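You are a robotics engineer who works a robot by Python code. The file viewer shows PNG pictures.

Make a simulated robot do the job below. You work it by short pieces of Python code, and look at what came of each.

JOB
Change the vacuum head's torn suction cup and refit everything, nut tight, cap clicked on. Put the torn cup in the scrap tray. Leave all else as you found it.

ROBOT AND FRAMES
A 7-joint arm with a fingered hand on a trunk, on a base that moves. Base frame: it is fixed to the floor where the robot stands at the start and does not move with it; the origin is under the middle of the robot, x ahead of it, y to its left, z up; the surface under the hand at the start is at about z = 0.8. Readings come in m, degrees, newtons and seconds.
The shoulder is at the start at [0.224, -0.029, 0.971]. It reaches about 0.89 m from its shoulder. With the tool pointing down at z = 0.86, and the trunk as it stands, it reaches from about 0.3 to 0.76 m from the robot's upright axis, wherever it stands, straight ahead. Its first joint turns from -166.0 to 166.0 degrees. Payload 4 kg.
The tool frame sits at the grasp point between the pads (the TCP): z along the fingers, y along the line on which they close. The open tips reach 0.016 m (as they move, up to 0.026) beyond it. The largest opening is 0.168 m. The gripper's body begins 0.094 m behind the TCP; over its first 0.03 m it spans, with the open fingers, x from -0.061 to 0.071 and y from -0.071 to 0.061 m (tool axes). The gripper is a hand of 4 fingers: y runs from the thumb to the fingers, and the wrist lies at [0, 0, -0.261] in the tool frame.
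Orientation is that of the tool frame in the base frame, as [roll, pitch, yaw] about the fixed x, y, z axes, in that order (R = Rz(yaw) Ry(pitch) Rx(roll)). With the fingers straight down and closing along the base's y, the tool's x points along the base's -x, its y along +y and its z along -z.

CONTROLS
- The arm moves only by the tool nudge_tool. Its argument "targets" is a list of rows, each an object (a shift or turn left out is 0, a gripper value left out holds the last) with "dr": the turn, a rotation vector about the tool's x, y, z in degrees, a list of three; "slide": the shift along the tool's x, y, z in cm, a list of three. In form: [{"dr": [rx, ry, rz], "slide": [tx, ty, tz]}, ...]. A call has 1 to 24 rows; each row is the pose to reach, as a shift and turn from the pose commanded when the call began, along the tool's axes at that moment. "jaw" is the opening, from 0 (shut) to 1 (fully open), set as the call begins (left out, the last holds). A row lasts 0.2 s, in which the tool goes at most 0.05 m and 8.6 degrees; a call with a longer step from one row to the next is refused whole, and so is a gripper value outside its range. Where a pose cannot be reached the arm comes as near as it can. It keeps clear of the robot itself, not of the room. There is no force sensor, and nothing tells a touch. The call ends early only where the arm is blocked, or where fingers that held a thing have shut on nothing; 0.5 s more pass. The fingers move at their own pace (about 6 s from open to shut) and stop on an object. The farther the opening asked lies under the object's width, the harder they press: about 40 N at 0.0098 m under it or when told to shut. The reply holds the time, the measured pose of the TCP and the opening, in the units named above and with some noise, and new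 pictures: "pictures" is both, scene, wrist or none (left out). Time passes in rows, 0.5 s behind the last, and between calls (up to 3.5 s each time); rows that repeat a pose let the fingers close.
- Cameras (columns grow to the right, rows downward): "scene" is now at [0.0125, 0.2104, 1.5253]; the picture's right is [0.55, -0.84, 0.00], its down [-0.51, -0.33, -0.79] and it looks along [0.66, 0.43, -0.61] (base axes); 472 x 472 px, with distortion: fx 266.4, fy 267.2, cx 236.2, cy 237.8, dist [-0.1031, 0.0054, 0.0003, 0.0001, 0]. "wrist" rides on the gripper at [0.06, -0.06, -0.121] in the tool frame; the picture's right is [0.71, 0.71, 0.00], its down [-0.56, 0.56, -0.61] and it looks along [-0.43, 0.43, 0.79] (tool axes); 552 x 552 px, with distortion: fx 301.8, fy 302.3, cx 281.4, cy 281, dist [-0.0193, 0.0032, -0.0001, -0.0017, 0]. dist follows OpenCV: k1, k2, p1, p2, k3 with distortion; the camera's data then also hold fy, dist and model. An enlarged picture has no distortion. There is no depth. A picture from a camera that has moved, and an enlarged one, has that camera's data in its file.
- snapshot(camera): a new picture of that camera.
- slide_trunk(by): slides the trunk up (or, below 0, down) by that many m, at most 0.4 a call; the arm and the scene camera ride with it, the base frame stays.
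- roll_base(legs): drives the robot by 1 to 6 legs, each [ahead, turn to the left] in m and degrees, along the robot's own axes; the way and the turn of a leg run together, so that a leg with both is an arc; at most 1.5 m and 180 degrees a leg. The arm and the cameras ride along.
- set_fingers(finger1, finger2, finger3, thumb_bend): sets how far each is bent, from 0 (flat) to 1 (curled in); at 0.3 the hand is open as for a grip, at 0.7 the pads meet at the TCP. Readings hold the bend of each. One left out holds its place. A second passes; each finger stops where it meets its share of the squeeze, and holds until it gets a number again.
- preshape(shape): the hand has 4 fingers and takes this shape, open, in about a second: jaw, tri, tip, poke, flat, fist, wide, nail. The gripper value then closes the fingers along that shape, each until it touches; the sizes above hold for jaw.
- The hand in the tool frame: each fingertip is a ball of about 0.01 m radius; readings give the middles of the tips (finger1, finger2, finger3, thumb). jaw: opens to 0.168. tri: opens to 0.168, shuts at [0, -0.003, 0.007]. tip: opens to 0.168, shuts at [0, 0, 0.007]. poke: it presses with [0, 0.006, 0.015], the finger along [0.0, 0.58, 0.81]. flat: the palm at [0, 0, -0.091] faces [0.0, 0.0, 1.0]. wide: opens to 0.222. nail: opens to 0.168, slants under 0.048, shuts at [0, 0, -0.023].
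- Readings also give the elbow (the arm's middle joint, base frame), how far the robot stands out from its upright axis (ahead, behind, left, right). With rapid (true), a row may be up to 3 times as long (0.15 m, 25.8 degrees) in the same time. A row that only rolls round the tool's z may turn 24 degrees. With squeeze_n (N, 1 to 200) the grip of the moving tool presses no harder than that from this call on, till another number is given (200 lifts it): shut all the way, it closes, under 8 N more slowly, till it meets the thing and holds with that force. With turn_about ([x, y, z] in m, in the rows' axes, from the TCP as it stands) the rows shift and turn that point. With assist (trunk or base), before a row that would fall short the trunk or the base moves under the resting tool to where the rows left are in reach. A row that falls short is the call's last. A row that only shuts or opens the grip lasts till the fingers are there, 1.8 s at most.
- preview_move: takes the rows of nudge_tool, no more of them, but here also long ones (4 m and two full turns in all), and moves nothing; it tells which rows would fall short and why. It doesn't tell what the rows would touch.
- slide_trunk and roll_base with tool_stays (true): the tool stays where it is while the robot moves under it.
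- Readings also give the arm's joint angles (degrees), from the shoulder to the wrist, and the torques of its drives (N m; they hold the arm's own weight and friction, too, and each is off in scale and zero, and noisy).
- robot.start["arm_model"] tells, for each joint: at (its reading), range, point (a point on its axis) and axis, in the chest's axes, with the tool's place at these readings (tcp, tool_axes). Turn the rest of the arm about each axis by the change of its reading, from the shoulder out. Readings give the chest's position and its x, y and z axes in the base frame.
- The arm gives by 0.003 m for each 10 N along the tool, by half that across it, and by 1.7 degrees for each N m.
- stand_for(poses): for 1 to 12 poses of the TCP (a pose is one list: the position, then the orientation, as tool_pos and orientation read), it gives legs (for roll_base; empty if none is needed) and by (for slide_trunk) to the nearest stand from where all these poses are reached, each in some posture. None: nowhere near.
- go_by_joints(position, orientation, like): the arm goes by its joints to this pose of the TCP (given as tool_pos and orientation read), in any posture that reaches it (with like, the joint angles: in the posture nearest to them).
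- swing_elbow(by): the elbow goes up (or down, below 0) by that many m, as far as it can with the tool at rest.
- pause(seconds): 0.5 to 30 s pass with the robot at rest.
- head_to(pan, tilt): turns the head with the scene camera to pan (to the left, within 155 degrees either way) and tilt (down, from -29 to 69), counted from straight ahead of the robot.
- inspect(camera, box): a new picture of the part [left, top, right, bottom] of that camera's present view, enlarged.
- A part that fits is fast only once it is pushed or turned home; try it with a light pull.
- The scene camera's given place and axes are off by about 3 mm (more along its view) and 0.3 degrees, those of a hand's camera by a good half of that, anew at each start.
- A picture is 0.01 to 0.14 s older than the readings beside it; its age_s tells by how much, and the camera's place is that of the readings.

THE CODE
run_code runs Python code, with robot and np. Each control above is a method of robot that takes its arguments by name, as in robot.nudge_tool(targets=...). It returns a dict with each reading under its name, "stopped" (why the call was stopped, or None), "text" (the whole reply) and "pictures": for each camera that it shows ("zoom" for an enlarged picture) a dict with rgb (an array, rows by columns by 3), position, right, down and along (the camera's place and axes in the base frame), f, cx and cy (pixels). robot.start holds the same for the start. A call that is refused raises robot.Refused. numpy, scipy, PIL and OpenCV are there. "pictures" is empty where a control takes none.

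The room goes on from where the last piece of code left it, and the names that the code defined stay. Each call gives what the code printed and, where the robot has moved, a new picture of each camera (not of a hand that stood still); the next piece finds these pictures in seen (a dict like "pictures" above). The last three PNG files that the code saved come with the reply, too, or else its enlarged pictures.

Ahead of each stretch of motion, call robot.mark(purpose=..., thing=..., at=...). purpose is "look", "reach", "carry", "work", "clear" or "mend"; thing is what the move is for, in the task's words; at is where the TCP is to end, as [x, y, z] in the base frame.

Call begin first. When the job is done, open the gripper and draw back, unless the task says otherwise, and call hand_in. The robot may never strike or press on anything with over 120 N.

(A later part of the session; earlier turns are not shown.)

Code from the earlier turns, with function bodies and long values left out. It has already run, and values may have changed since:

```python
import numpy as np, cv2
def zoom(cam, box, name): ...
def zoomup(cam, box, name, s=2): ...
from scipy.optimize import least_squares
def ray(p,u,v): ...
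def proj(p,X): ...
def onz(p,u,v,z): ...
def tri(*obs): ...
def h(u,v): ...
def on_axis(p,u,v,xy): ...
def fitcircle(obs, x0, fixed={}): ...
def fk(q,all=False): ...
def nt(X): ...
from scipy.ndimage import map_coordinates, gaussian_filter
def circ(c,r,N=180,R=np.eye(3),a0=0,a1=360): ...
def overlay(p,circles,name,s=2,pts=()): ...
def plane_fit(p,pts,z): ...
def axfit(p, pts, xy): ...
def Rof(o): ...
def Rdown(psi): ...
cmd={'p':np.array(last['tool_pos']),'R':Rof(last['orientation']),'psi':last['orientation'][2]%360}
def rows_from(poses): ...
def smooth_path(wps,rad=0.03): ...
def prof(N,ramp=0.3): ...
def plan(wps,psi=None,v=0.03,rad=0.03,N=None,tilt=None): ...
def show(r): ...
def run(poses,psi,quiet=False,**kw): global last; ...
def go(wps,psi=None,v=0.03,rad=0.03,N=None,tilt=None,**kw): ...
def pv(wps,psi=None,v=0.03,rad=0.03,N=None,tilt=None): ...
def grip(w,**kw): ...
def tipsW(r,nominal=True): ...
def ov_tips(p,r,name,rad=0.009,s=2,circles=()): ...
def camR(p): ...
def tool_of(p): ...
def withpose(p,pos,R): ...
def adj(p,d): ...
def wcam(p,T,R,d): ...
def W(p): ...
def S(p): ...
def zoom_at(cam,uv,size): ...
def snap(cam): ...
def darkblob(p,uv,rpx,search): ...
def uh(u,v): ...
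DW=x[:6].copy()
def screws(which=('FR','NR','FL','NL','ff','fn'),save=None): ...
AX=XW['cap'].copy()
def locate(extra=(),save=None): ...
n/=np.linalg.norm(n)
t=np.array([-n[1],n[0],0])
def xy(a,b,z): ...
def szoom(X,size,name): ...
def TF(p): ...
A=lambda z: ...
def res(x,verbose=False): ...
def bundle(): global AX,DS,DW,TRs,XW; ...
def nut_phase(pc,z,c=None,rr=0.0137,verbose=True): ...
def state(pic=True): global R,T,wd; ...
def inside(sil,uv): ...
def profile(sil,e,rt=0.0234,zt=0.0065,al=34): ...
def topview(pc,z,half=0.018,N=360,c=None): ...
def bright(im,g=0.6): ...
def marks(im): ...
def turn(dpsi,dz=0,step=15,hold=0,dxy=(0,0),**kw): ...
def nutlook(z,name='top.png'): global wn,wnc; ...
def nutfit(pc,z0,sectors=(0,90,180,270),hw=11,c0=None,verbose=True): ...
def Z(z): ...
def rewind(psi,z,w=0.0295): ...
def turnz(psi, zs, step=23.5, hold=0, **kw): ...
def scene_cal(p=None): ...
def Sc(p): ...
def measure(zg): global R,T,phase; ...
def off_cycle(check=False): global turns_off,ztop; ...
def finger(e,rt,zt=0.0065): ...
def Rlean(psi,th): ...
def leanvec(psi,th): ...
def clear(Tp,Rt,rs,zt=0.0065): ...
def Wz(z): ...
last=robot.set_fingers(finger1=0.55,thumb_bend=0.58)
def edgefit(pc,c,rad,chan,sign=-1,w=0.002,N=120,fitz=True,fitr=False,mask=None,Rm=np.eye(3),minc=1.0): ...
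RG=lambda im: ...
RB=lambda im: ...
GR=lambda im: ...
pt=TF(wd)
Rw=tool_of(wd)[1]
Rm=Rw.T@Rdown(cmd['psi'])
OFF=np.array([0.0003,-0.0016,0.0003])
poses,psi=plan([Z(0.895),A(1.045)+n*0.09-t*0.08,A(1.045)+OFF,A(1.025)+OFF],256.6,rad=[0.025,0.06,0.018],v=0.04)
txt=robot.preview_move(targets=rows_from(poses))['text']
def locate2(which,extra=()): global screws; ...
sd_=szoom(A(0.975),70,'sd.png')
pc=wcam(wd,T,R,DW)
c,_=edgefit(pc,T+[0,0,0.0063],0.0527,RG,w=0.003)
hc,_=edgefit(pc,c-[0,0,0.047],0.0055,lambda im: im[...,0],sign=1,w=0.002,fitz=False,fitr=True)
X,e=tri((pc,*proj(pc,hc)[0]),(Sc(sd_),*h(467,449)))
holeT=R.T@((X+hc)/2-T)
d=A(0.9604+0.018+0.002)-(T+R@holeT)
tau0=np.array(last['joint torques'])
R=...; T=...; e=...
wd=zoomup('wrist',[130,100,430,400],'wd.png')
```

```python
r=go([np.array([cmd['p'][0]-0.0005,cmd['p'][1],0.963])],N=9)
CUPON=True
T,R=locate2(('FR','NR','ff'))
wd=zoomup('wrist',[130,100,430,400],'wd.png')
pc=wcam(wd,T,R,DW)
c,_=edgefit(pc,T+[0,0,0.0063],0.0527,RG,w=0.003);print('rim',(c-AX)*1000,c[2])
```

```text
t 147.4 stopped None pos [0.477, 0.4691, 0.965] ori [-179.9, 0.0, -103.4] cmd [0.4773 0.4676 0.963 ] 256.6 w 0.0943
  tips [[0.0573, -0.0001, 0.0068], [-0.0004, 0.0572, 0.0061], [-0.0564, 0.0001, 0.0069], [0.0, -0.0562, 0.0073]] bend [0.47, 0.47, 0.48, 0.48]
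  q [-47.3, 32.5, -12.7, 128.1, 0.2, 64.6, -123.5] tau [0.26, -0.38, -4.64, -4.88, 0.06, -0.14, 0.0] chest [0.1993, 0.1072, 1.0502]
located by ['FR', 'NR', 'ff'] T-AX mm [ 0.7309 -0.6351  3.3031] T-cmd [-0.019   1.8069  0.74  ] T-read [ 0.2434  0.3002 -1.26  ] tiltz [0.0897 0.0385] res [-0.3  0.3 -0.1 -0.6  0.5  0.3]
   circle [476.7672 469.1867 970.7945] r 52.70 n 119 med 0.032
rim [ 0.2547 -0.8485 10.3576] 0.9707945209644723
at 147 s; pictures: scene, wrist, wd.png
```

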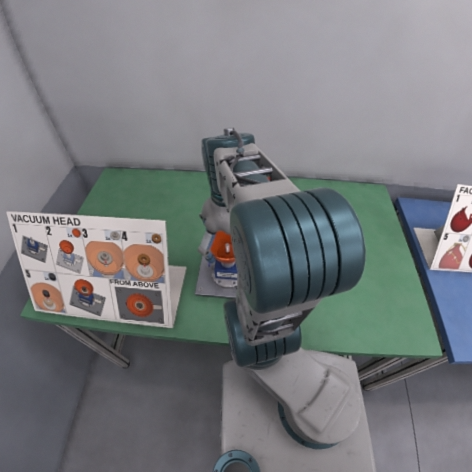

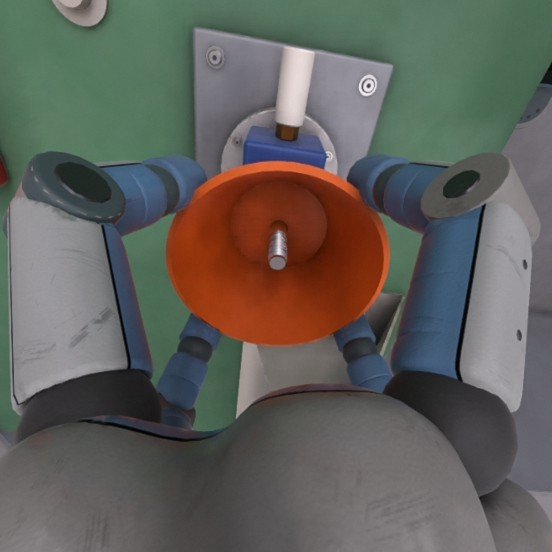

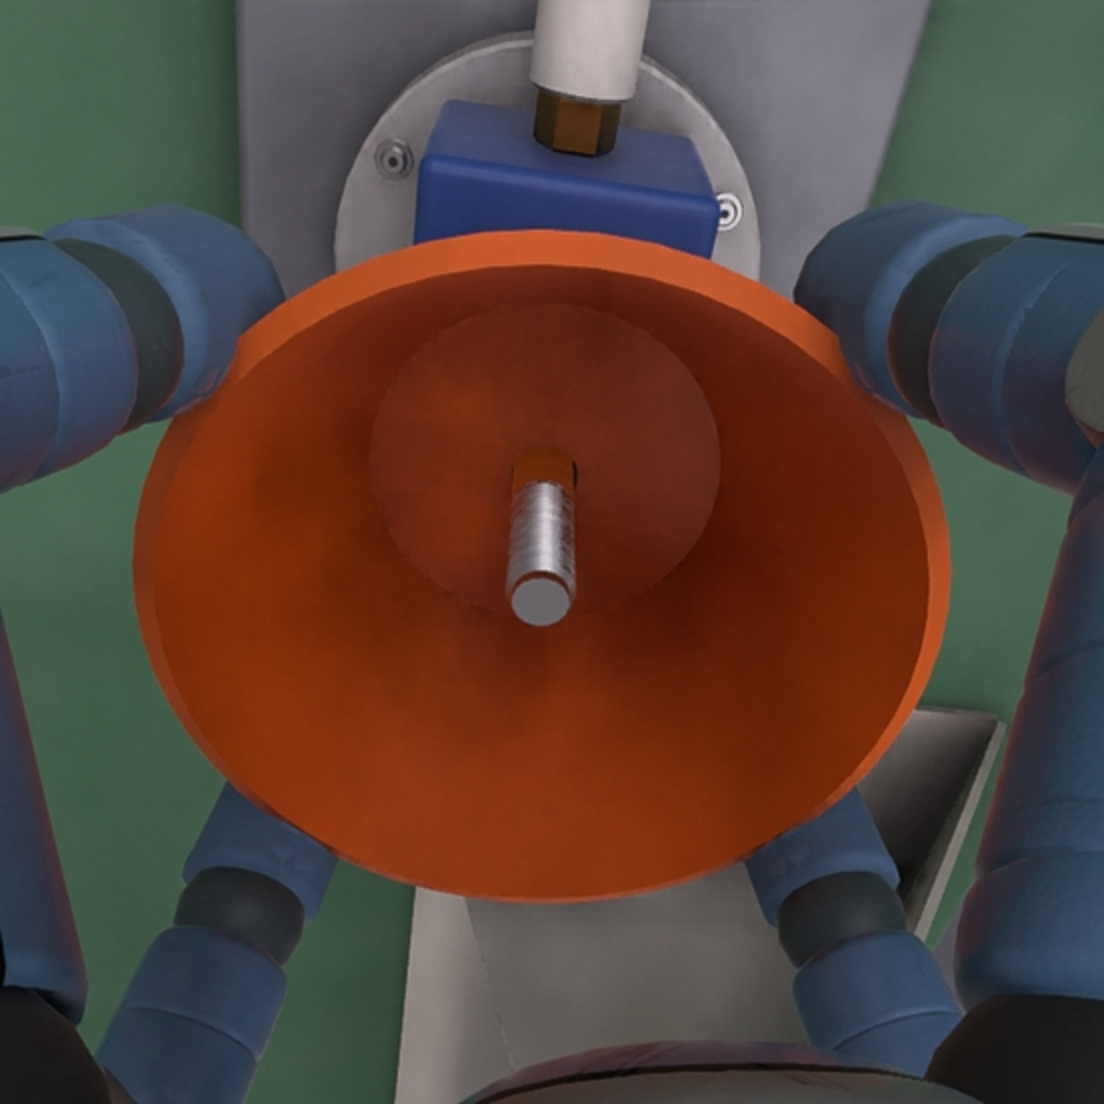

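```python
robot.mark(purpose="clear",thing="new cup",at=[AX[0],AX[1],1.0])
r=run([(Z(z),cmd['R']) for z in (0.963,0.9635,0.964,0.968,0.98,0.995)],cmd['psi'],jaw=0.116/0.168)
WASH=np.array([0.6578,0.4408,0])
robot.mark(purpose="reach",thing="washer",at=list(WASH+[0,0,0.82]))
O2=np.array([0,-0.0018,0.001])
poses,psi=plan([Z(1.018),WASH+O2+[0,0,1.0],WASH+O2+[0,0,0.838]],256.6,rad=[0.018,0.08],v=0.03,N=16)
cl=np.round([min(clear(p,R_,[rr]*4).min() for rr in (0.035,0.055,0.067)) for p,R_ in poses]);print(cl);assert cl.min()>17
r=run(poses,psi,jaw=0.032/0.168)
wd=zoomup('wrist',[180,130,380,330],'wd.png')
sd_=szoom(A(0.94),60,'sd.png')
c,_=edgefit(Sc(sd_),A(0.9706),0.0527,RG,w=0.002);print('rim',(c-AX)*1000,c[2])
```

```text
t 149.6 stopped None pos [0.4774, 0.4688, 0.9937] ori [-179.8, 0.0, -103.4] cmd [0.4773 0.4676 0.995 ] 256.6 w 0.1155
  tips [[0.0672, 0.0006, 0.0072], [-0.0004, 0.0669, 0.0068], [-0.0668, 0.0006, 0.0077], [0.0002, -0.0674, 0.0064]] bend [0.42, 0.43, 0.43, 0.43]
  q [-46.8, 31.7, -14.8, 123.6, 0.4, 71.1, -123.4] tau [0.64, -0.28, -5.45, -5.95, -0.09, -0.03, 0.06] chest [0.1995, 0.1074, 1.0501]
[20. 29. 38. 37. 40. 32. 28. 35. 50. 54. 51. 58. 65. 72. 77. 78.]
t 153.3 stopped None pos [0.6577, 0.4403, 0.8401] ori [-179.9, 0.0, -103.4] cmd [0.6578 0.439  0.839 ] 256.6 w 0.0316
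  tips [[0.0256, -0.0003, 0.0077], [-0.0001, 0.0259, 0.0069], [-0.025, -0.0001, 0.0064], [0.0, -0.0259, 0.0071]] bend [0.62, 0.62, 0.62, 0.63]
  q [-30.3, 31.8, 22.1, 113.6, 0.1, 44.2, -139.7] tau [-0.23, 0.38, -13.87, -4.51, -0.01, -0.12, 0.01] chest [0.1995, 0.1074, 1.0502]
   circle [474.5238 468.0991 973.9559] r 52.70 n 119 med 0.032
rim [-1.9887 -1.9361 13.519 ] 0.9739559401938671
at 153 s; pictures: scene, wrist, wd.png, sd.png
```

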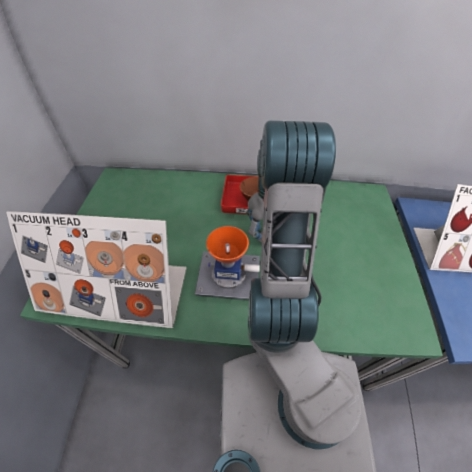

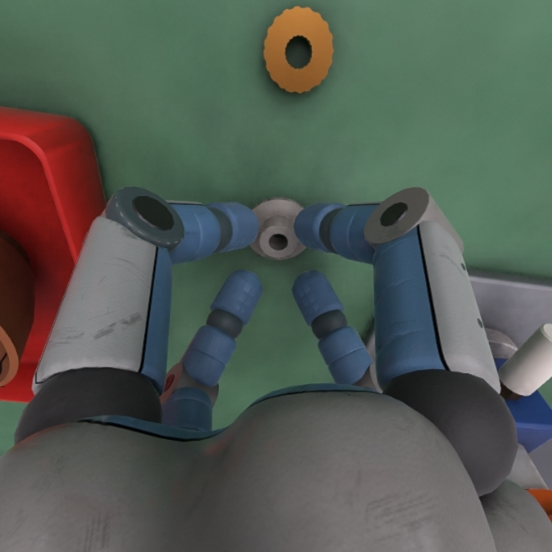

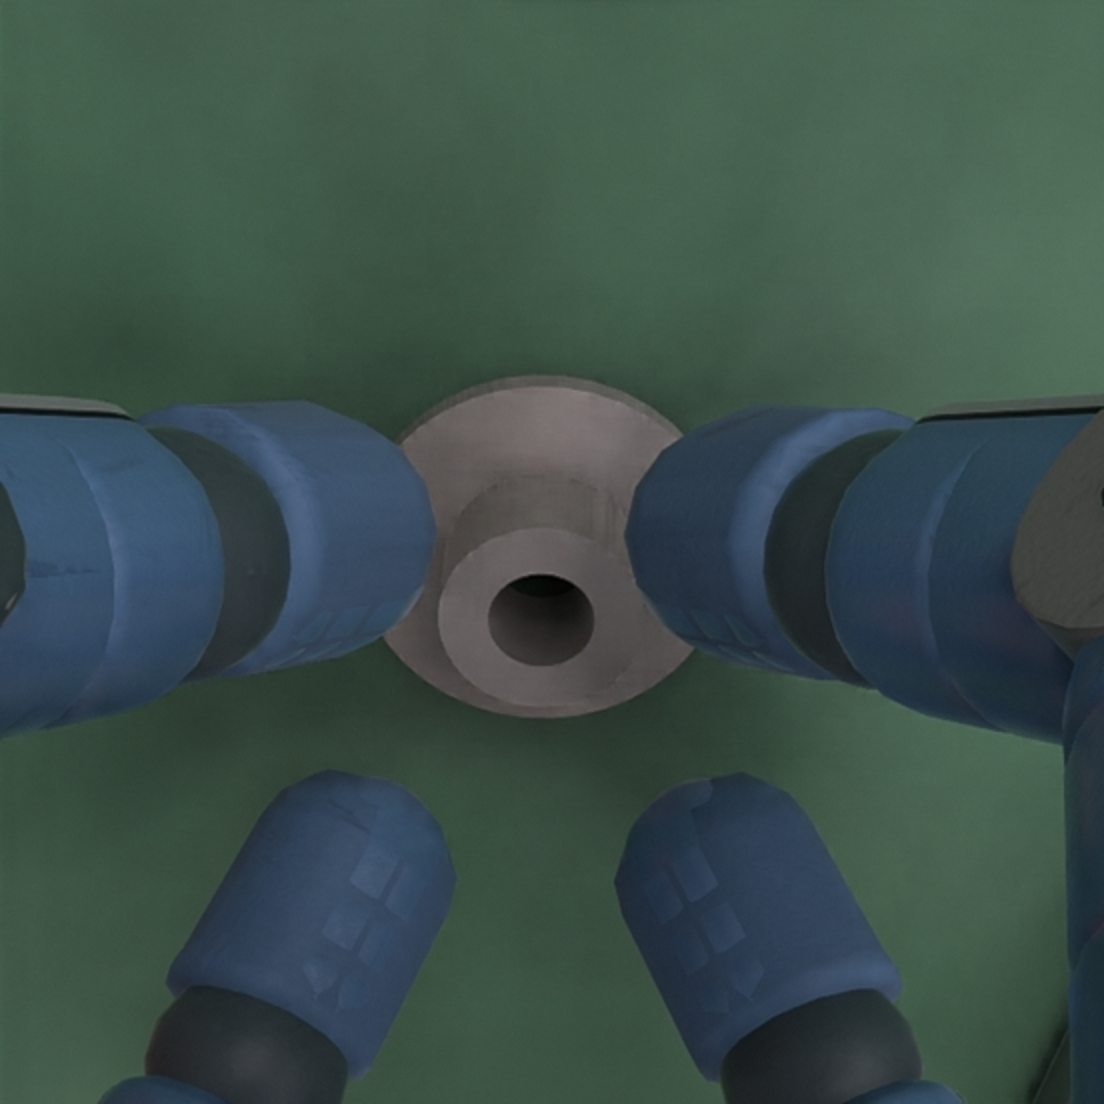

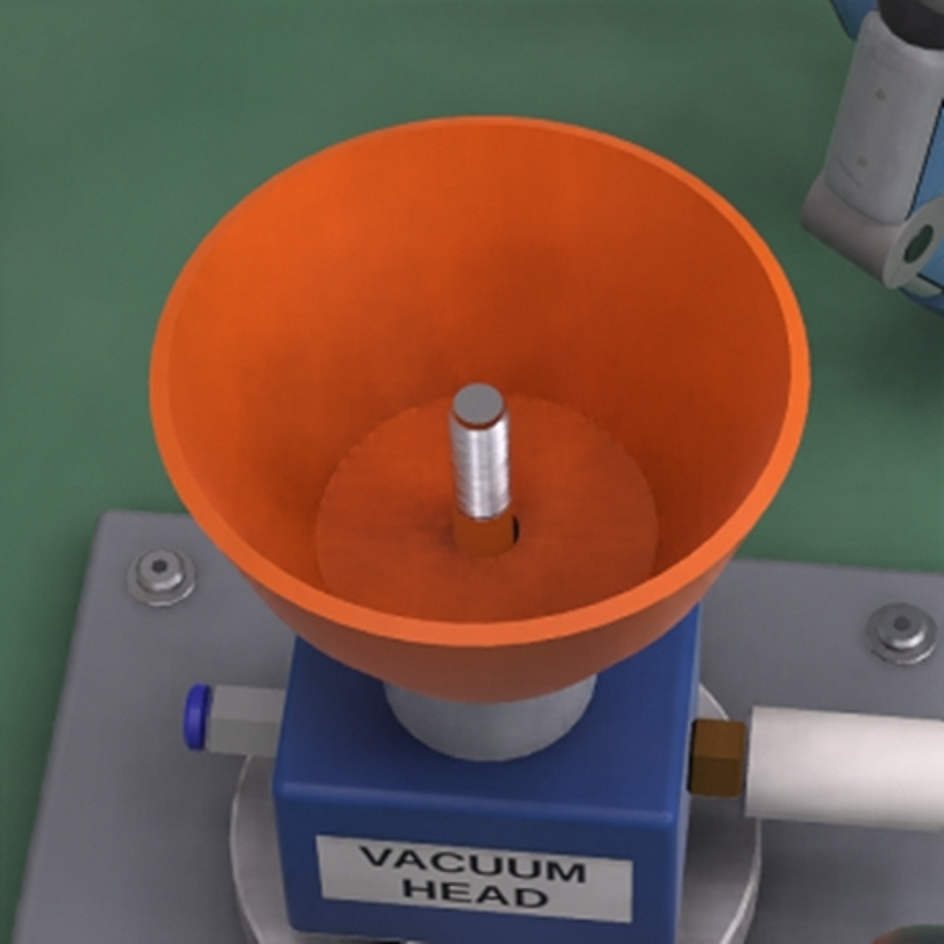

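```python
pt=TF(wd);Rw=tool_of(wd)[1]
hc,_=edgefit(pt,onz(pt,*h(541.5,619),0.0228),0.0055,GR,sign=1,w=0.0015,fitz=False,fitr=True,minc=0.5)
print(plane_fit(pt,[h(*q) for q in [(438,617),(644,620),(541,528),(541,707)]],0.0228),plane_fit(pt,[h(*q) for q in [(541,387),(541,718),(400,446),(682,440),(385,640),(694,650)]],0.0348))
d=Rw@(hc-[0,0,0.0038]);print(d)
r=go([cmd['p']+d],N=4,quiet=True)
r=grip(0.008,squeeze_n=9)
wd=zoomup('wrist',[180,130,380,330],'wd.png')
```

```text
circle [ 0.2975  0.4143 22.8   ] r 5.41 n 120 med 0.024
(array([0.0003, 0.0004, 0.0105]), np.float64(2.5476816784674334e-06)) (array([0.0004, 0.0006, 0.02  ]), np.float64(8.176868040152894e-05))
[-0.0005 -0.0002 -0.019 ]
t 155.2 stopped None pos [0.6576, 0.4405, 0.8202] ori [-179.9, 0.0, -103.4] cmd [0.6573 0.4388 0.82  ] 256.6 w 0.0186
  tips [[0.019, 0.0002, 0.0073], [0.0008, 0.0199, 0.0072], [-0.0191, -0.0001, 0.0072], [0.0005, -0.0189, 0.0075]] bend [0.65, 0.65, 0.65, 0.66]
  q [-30.2, 31.6, 24.7, 114.5, 0.1, 40.8, -139.5] tau [0.24, -0.11, -13.95, -4.43, 0.01, -0.04, 0.01] chest [0.1995, 0.1074, 1.0502]
at 155 s; pictures: scene, wrist, wd.png
```

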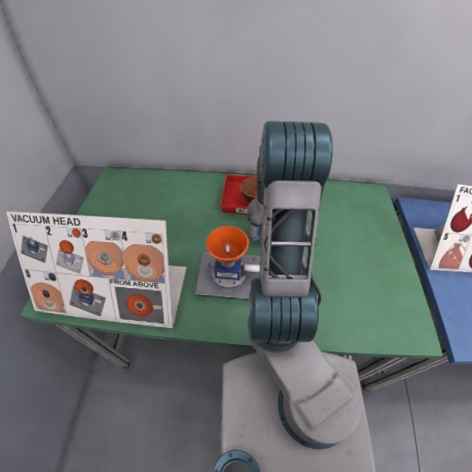

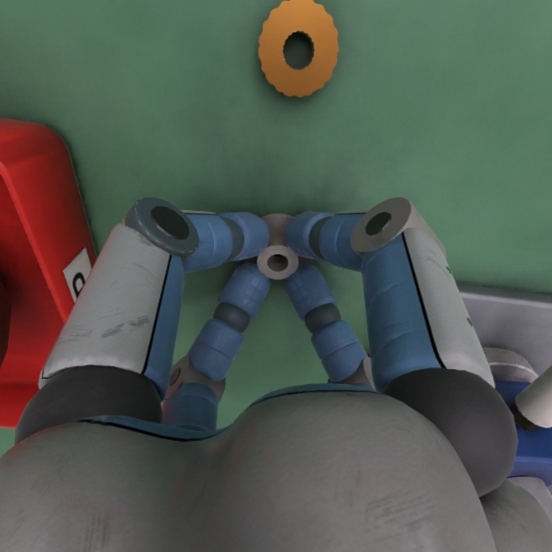

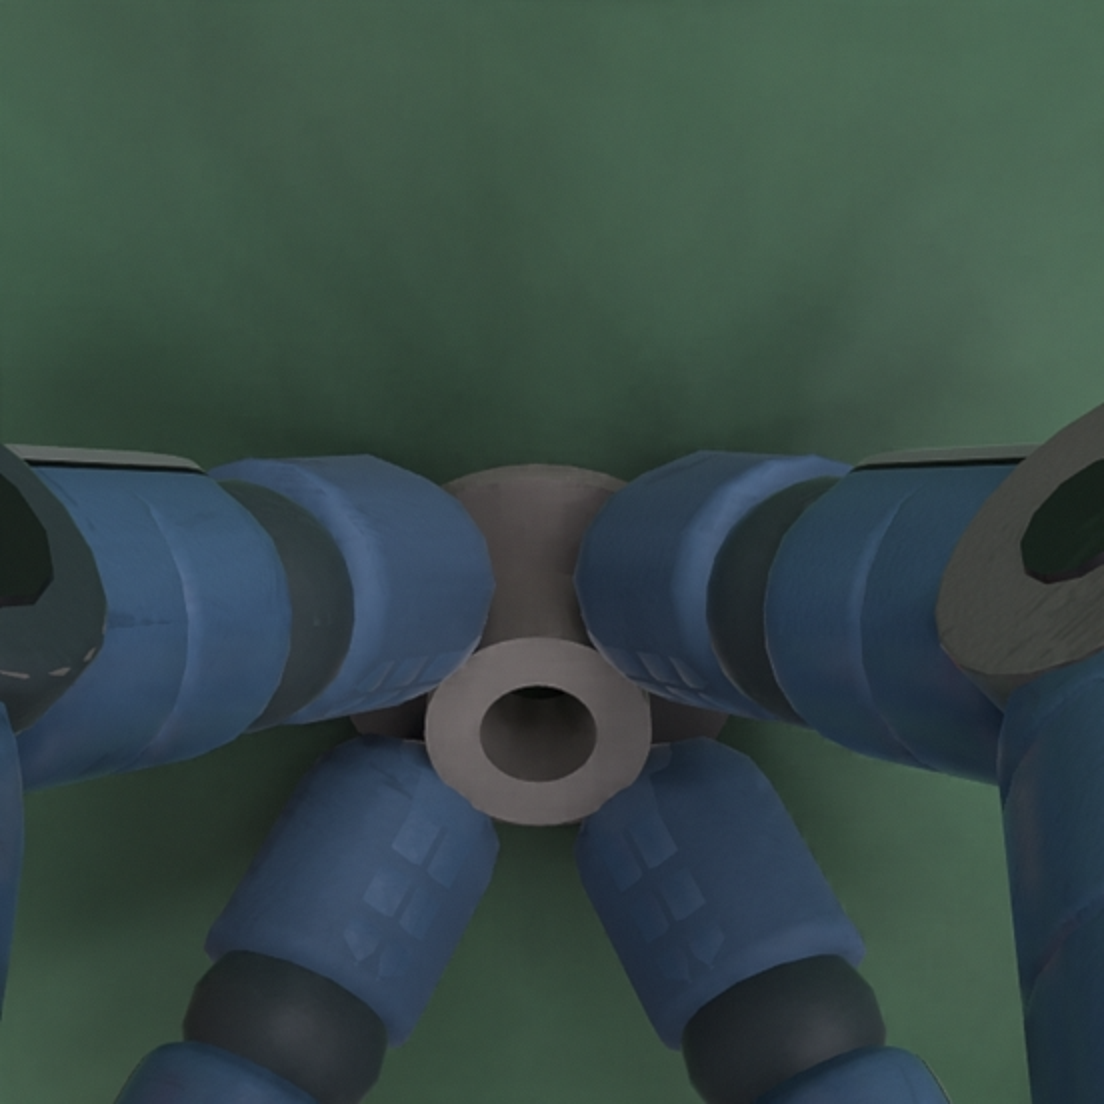

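```python
robot.mark(purpose="carry",thing="washer",at=[AX[0],AX[1],0.958])
OFF=np.array([0.0005,-0.002,0.0008])
r=go([Z(0.835)],N=3)
wd0=zoomup('wrist',[180,130,380,330],'wd0.png')
hc0,_=edgefit(TF(wd),onz(TF(wd),*h(538,733),0.0035),0.0055,GR,sign=1,w=0.0015,fitz=False,fitr=True,minc=0.5)
hc,_=edgefit(TF(wd0),hc0,0.0055,GR,sign=1,w=0.0015,fitz=False,fitr=True,minc=0.5)
assert np.linalg.norm(hc-hc0)<0.001
poses,psi=plan([Z(1.02),A(1.02)+OFF,A(0.985)+OFF],256.6,rad=[0.08,0.03],v=0.035)
print(np.round([[np.linalg.norm(p[:2]-AX[:2]),p[2]] for p,_ in poses],3).T)
r=run(poses,psi)
T,R=locate2(('FR','NR','ff'))
wd=zoomup('wrist',[180,130,380,330],'wd.png')
sd_=szoom(A(0.97),60,'sd.png')
hc,_=edgefit(TF(wd),hc0,0.0055,GR,sign=1,w=0.0015,fitz=False,fitr=True,minc=0.5)
print('hole',(T+R@hc-AX)*1000)
```

```text
t 156.3 stopped None pos [0.6568, 0.4407, 0.8349] ori [-179.8, 0.0, -103.4] cmd [0.6573 0.4388 0.835 ] 256.6 w 0.0183
  tips [[0.019, 0.0002, 0.0073], [0.0008, 0.0199, 0.0072], [-0.0191, -0.0001, 0.0072], [0.0005, -0.0189, 0.0075]] bend [0.65, 0.65, 0.65, 0.66]
  q [-30.1, 31.4, 22.3, 114.4, 0.1, 43.2, -139.5] tau [-0.26, -0.59, -13.08, -4.92, 0.06, 0.02, 0.0] chest [0.1995, 0.1075, 1.0502]
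   circle [-0.3489  0.8893  3.5   ] r 5.43 n 120 med 0.003
   circle [-0.3517  0.9263  3.5   ] r 5.43 n 120 med 0.020
[[0.183 0.183 0.183 0.183 0.183 0.181 0.168 0.14  0.106 0.072 0.038 0.012 0.003 0.002 0.002]
 [0.839 0.85  0.869 0.896 0.93  0.964 0.995 1.015 1.02  1.02  1.021 1.016 1.001 0.99  0.986]]
t 159.7 stopped None pos [0.4771, 0.469, 0.985] ori [-179.9, -0.1, -103.4] cmd [0.477  0.468  0.9858] 256.6 w 0.0183
  tips [[0.019, 0.0002, 0.0073], [0.0008, 0.0199, 0.0072], [-0.0191, -0.0001, 0.0072], [0.0005, -0.0189, 0.0075]] bend [0.65, 0.65, 0.65, 0.66]
  q [-47.7, 33.0, -14.1, 125.0, 0.3, 69.0, -123.7] tau [0.54, 0.23, -6.37, -5.82, -0.05, -0.12, -0.04] chest [0.1995, 0.1075, 1.0501]
located by ['FR', 'NR', 'ff'] T-AX mm [ 0.203  -1.0855 23.8802] T-cmd [-0.297   0.9145 -1.4828] T-read [-0.3844 -0.0503 -0.6828] tiltz [0.0461 0.0508] res [-0.1 -0.2 -0.2  0.4  0.3 -0.3]
   circle [-0.361  0.965  3.5  ] r 5.43 n 120 med 0.003
hole [-0.6492 -0.5077 20.3801]
at 160 s; pictures: scene, wrist, wd0.png, wd.png, sd.png
```

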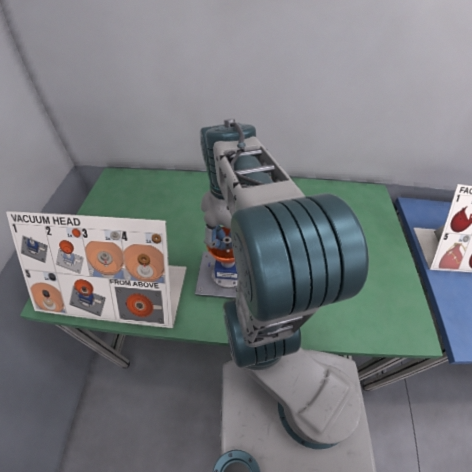

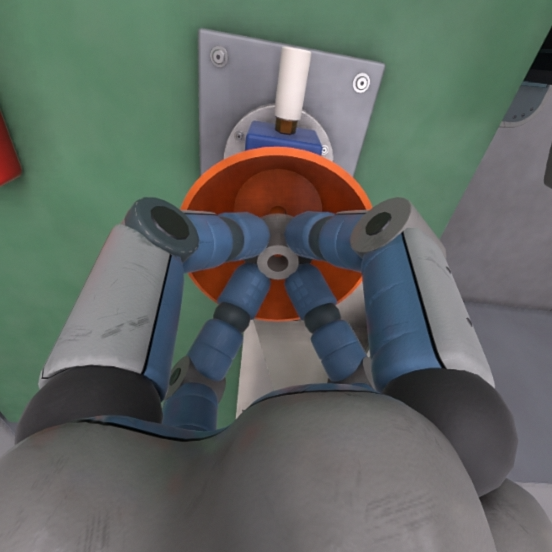

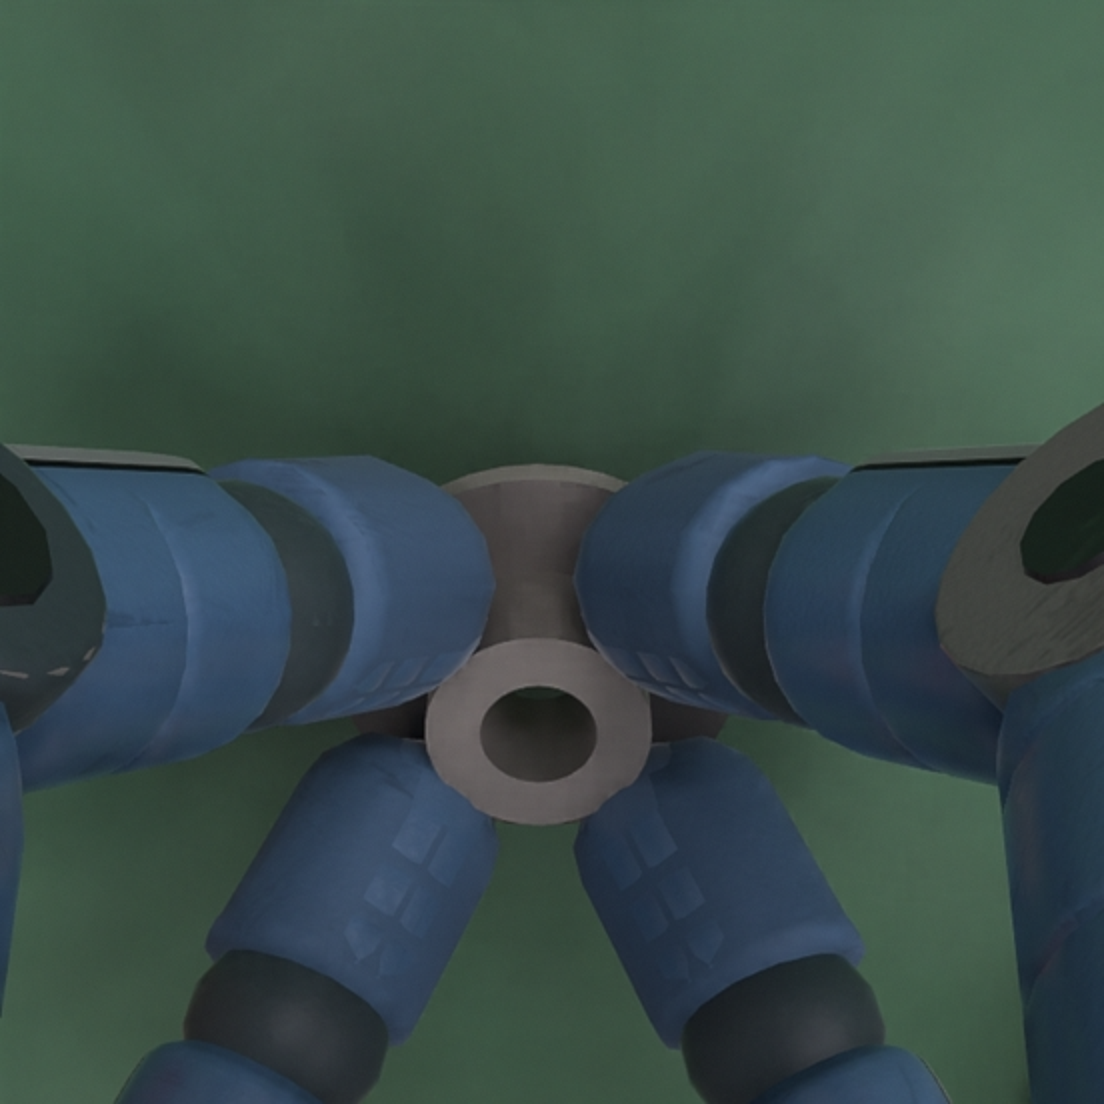

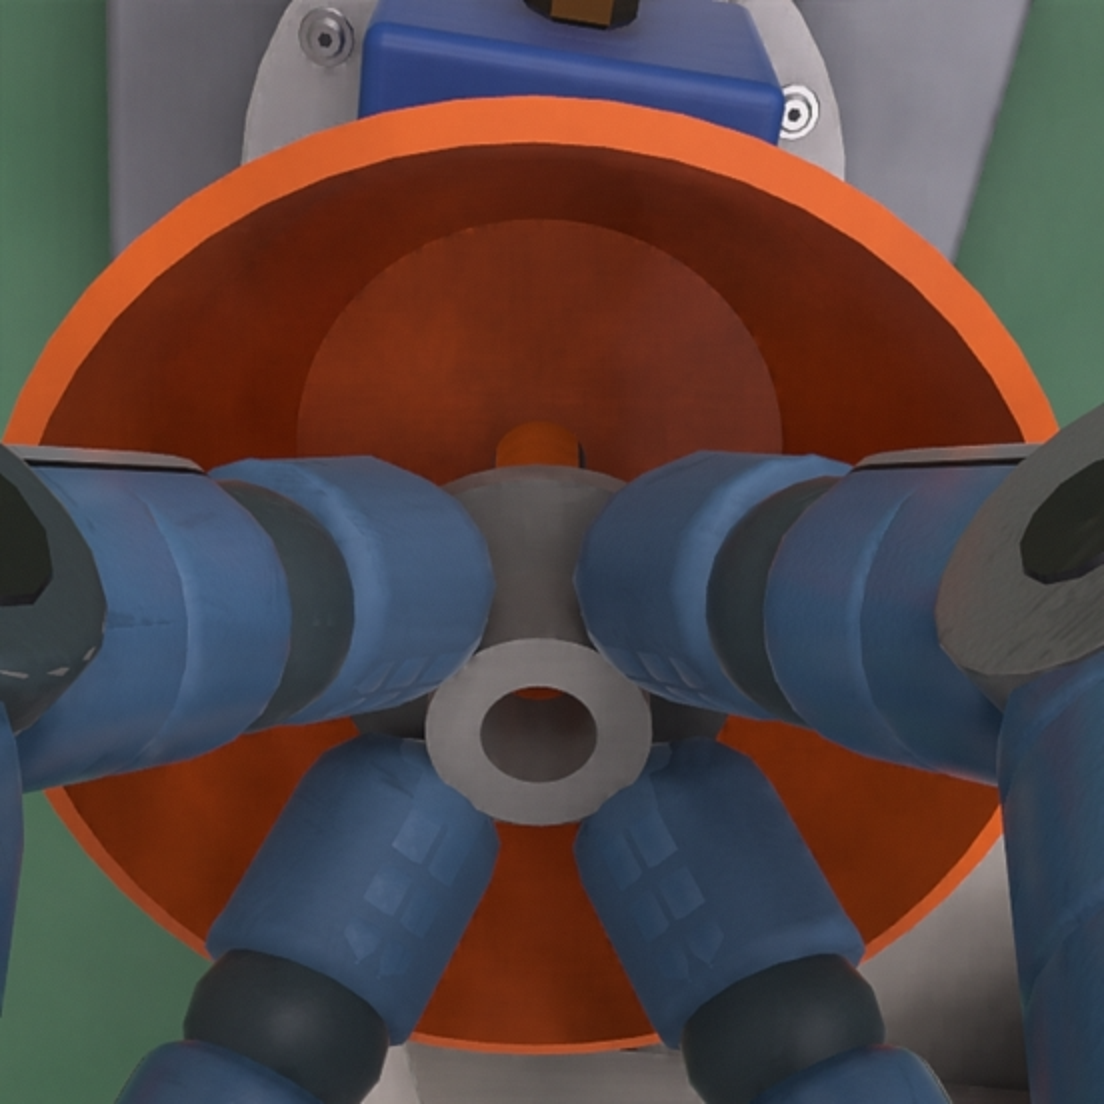

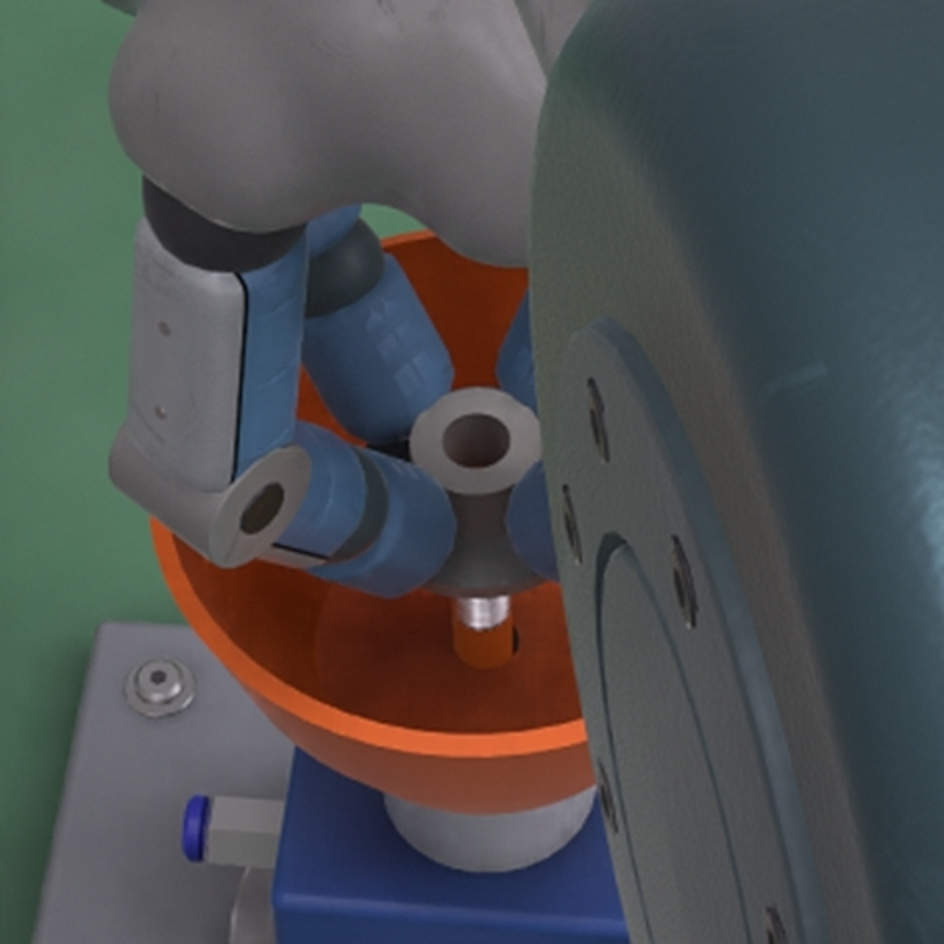

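```python
pc=wcam(wd,T,R,DW)
X,e=tri((pc,*proj(TF(wd),hc)[0]),(Sc(sd_),*h(476,440)));print((X-AX)*1000,e,R.T@(X-T))
holeT=(R.T@(X-T)+hc)/2;e=T+R@holeT-AX;print(e*1000)
tau0=np.array(last['joint torques'])
p0=cmd['p']-[e[0]*0.7,e[1]*0.7,0]
r=run([(p0-[0,0,dz],cmd['R']) for dz in (0.0015,0.0035,0.0055,0.0075,0.0095)],cmd['psi'])
T,R=locate2(('FR','NR','ff'));e=T+R@holeT-AX;print('hole',e*1000,np.array(last['joint torques'])-tau0)
wd=zoomup('wrist',[180,130,380,330],'wd.png')
hc2,_=edgefit(TF(wd),hc0,0.0055,GR,sign=1,w=0.0015,fitz=False,fitr=True,minc=0.5)
```

```text
[-0.5039 -0.8185 20.7998] [np.float64(5.368145884682606e-05), np.float64(5.368145884698644e-05)] [-0.0001  0.0008  0.0031]
[-0.5766 -0.6631 20.5899]
t 160.9 stopped None pos [0.4775, 0.47, 0.9753] ori [-179.9, 0.0, -103.4] cmd [0.4774 0.4685 0.9763] 256.6 w 0.0183
  tips [[0.019, 0.0002, 0.0073], [0.0008, 0.0199, 0.0072], [-0.0191, -0.0001, 0.0072], [0.0005, -0.0189, 0.0075]] bend [0.65, 0.65, 0.65, 0.66]
  q [-47.6, 32.8, -13.4, 126.0, 0.3, 67.4, -123.7] tau [0.11, -0.37, -6.08, -5.5, 0.1, -0.11, -0.02] chest [0.1994, 0.1075, 1.0501]
located by ['FR', 'NR', 'ff'] T-AX mm [ 1.208  -0.0093 16.0033] T-cmd [0.3044 1.5266 0.1403] T-read [0.2205 0.026  1.1403] tiltz [ 0.0031 -0.0523] res [-0.2 -0.2 -0.3  0.2  0.6 -0. ]
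hole [ 0.4259  0.4072 12.7128] [-0.43 -0.6   0.29  0.32  0.15  0.01  0.02]
   circle [-0.3606  0.9613  3.5   ] r 5.43 n 120 med 0.005
at 161 s; pictures: scene, wrist, wd.png
```

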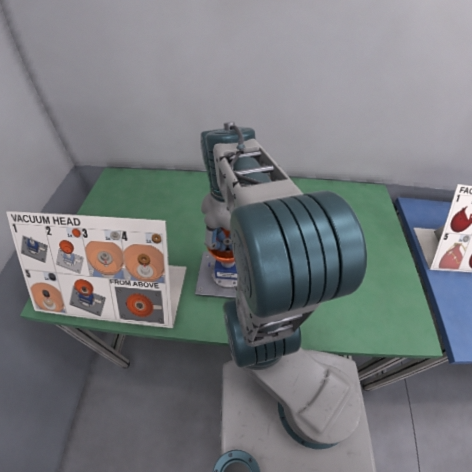

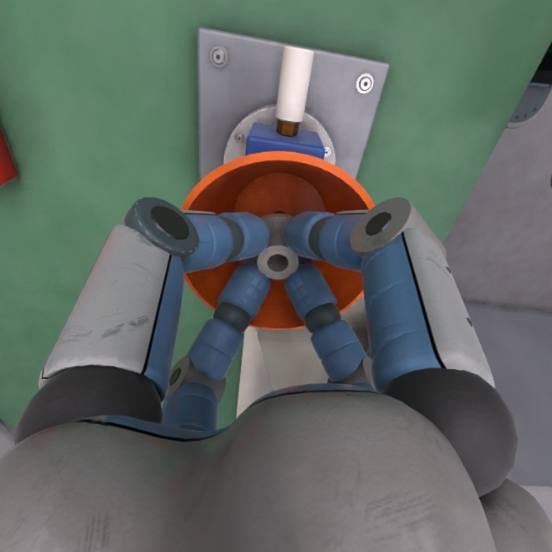

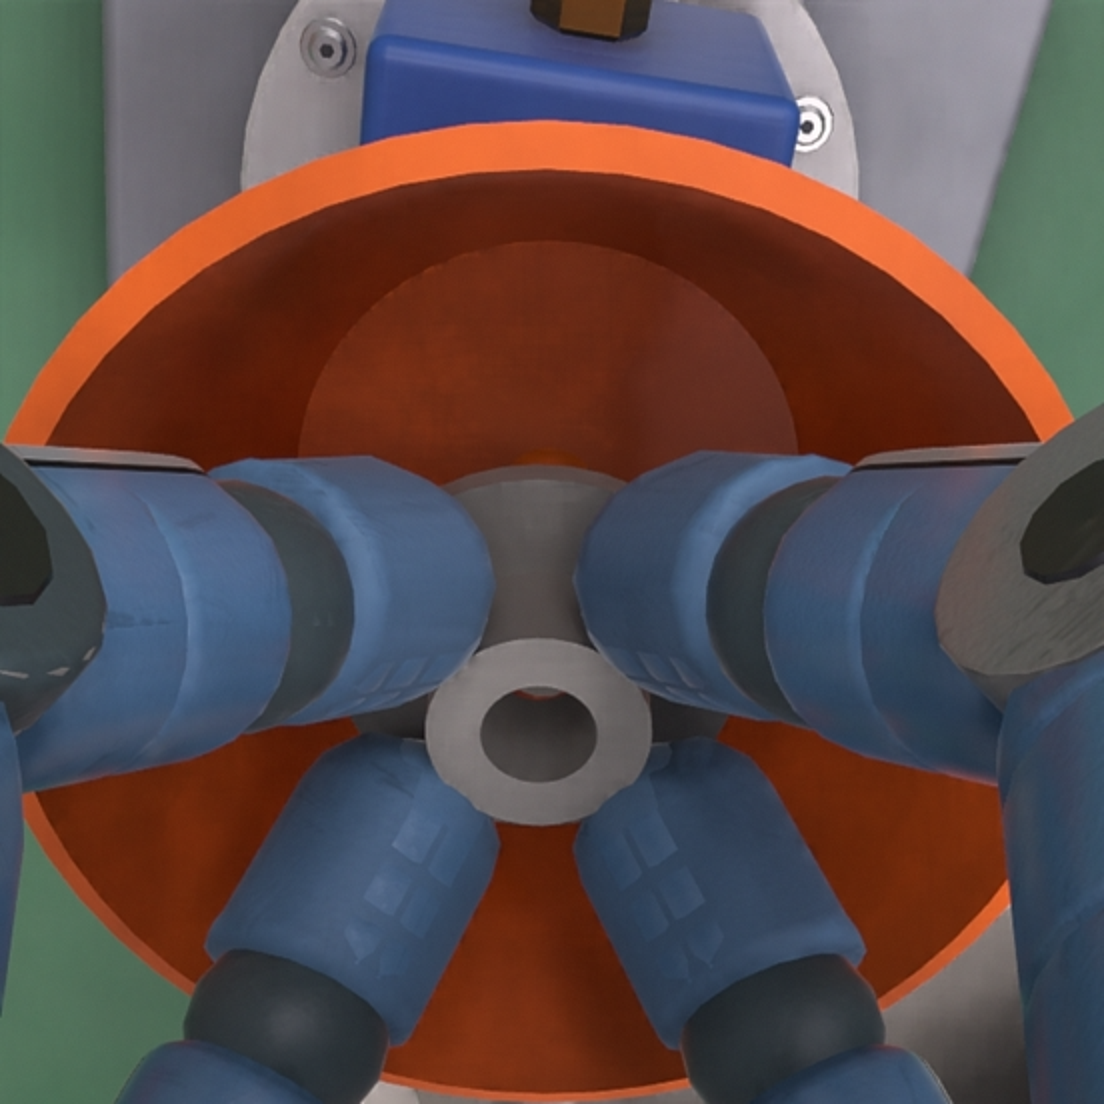

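```python
r=go([np.array([cmd['p'][0]-0.0003,cmd['p'][1]-0.0003,0.9585])],N=5)
T,R=locate2(('FR','NR','ff'))
wd0=zoomup('wrist',[180,130,380,330],'wd0.png')
robot.mark(purpose="clear",thing="washer",at=[AX[0],AX[1],1.0])
r=run([(Z(z),cmd['R']) for z in (0.9585,0.9595)],cmd['psi'],jaw=0.027/0.168)
T,R=locate2(('FR','NR','ff'))
wd=zoomup('wrist',[180,130,380,330],'wd.png')
```

```text
t 162.3 stopped None pos [0.4778, 0.4703, 0.9586] ori [-179.9, 0.0, -103.4] cmd [0.4771 0.4682 0.9585] 256.6 w 0.0183
  tips [[0.019, 0.0002, 0.0073], [0.0008, 0.0199, 0.0072], [-0.0191, -0.0001, 0.0072], [0.0005, -0.0189, 0.0075]] bend [0.65, 0.65, 0.65, 0.66]
  q [-47.5, 32.7, -12.3, 128.7, 0.2, 63.5, -123.5] tau [-0.43, -0.41, -6.03, -5.13, 0.05, -0.14, 0.07] chest [0.1995, 0.1075, 1.0501]
located by ['FR', 'NR', 'ff'] T-AX mm [ 0.9697 -0.4584 -2.223 ] T-cmd [ 0.3661  1.3774 -0.2861] T-read [-0.3178 -0.7232 -0.3861] tiltz [ 0.0277 -0.0198] res [-0.3 -0.3 -0.1  0.3  0.4  0. ]
t 163.2 stopped None pos [0.4777, 0.4704, 0.9587] ori [-179.9, 0.0, -103.4] cmd [0.4771 0.4682 0.9595] 256.6 w 0.0284
  tips [[0.0232, 0.0003, 0.0073], [0.0005, 0.0226, 0.0069], [-0.0234, -0.0005, 0.0074], [0.0001, -0.0233, 0.0056]] bend [0.63, 0.64, 0.64, 0.63]
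  q [-47.5, 32.7, -12.3, 128.7, 0.2, 63.5, -123.5] tau [-0.03, -0.17, -6.31, -5.57, 0.08, -0.12, 0.05] chest [0.1994, 0.1075, 1.0501]
located by ['FR', 'NR', 'ff'] T-AX mm [ 0.8123 -0.2876 -2.1148] T-cmd [ 0.2088  1.5482 -1.1779] T-read [-0.3751 -0.6523 -0.3779] tiltz [ 0.047  -0.0021] res [-0.2 -0.1 -0.   0.2  0.2 -0. ]
at 163 s; pictures: scene, wrist, wd0.png, wd.png
```

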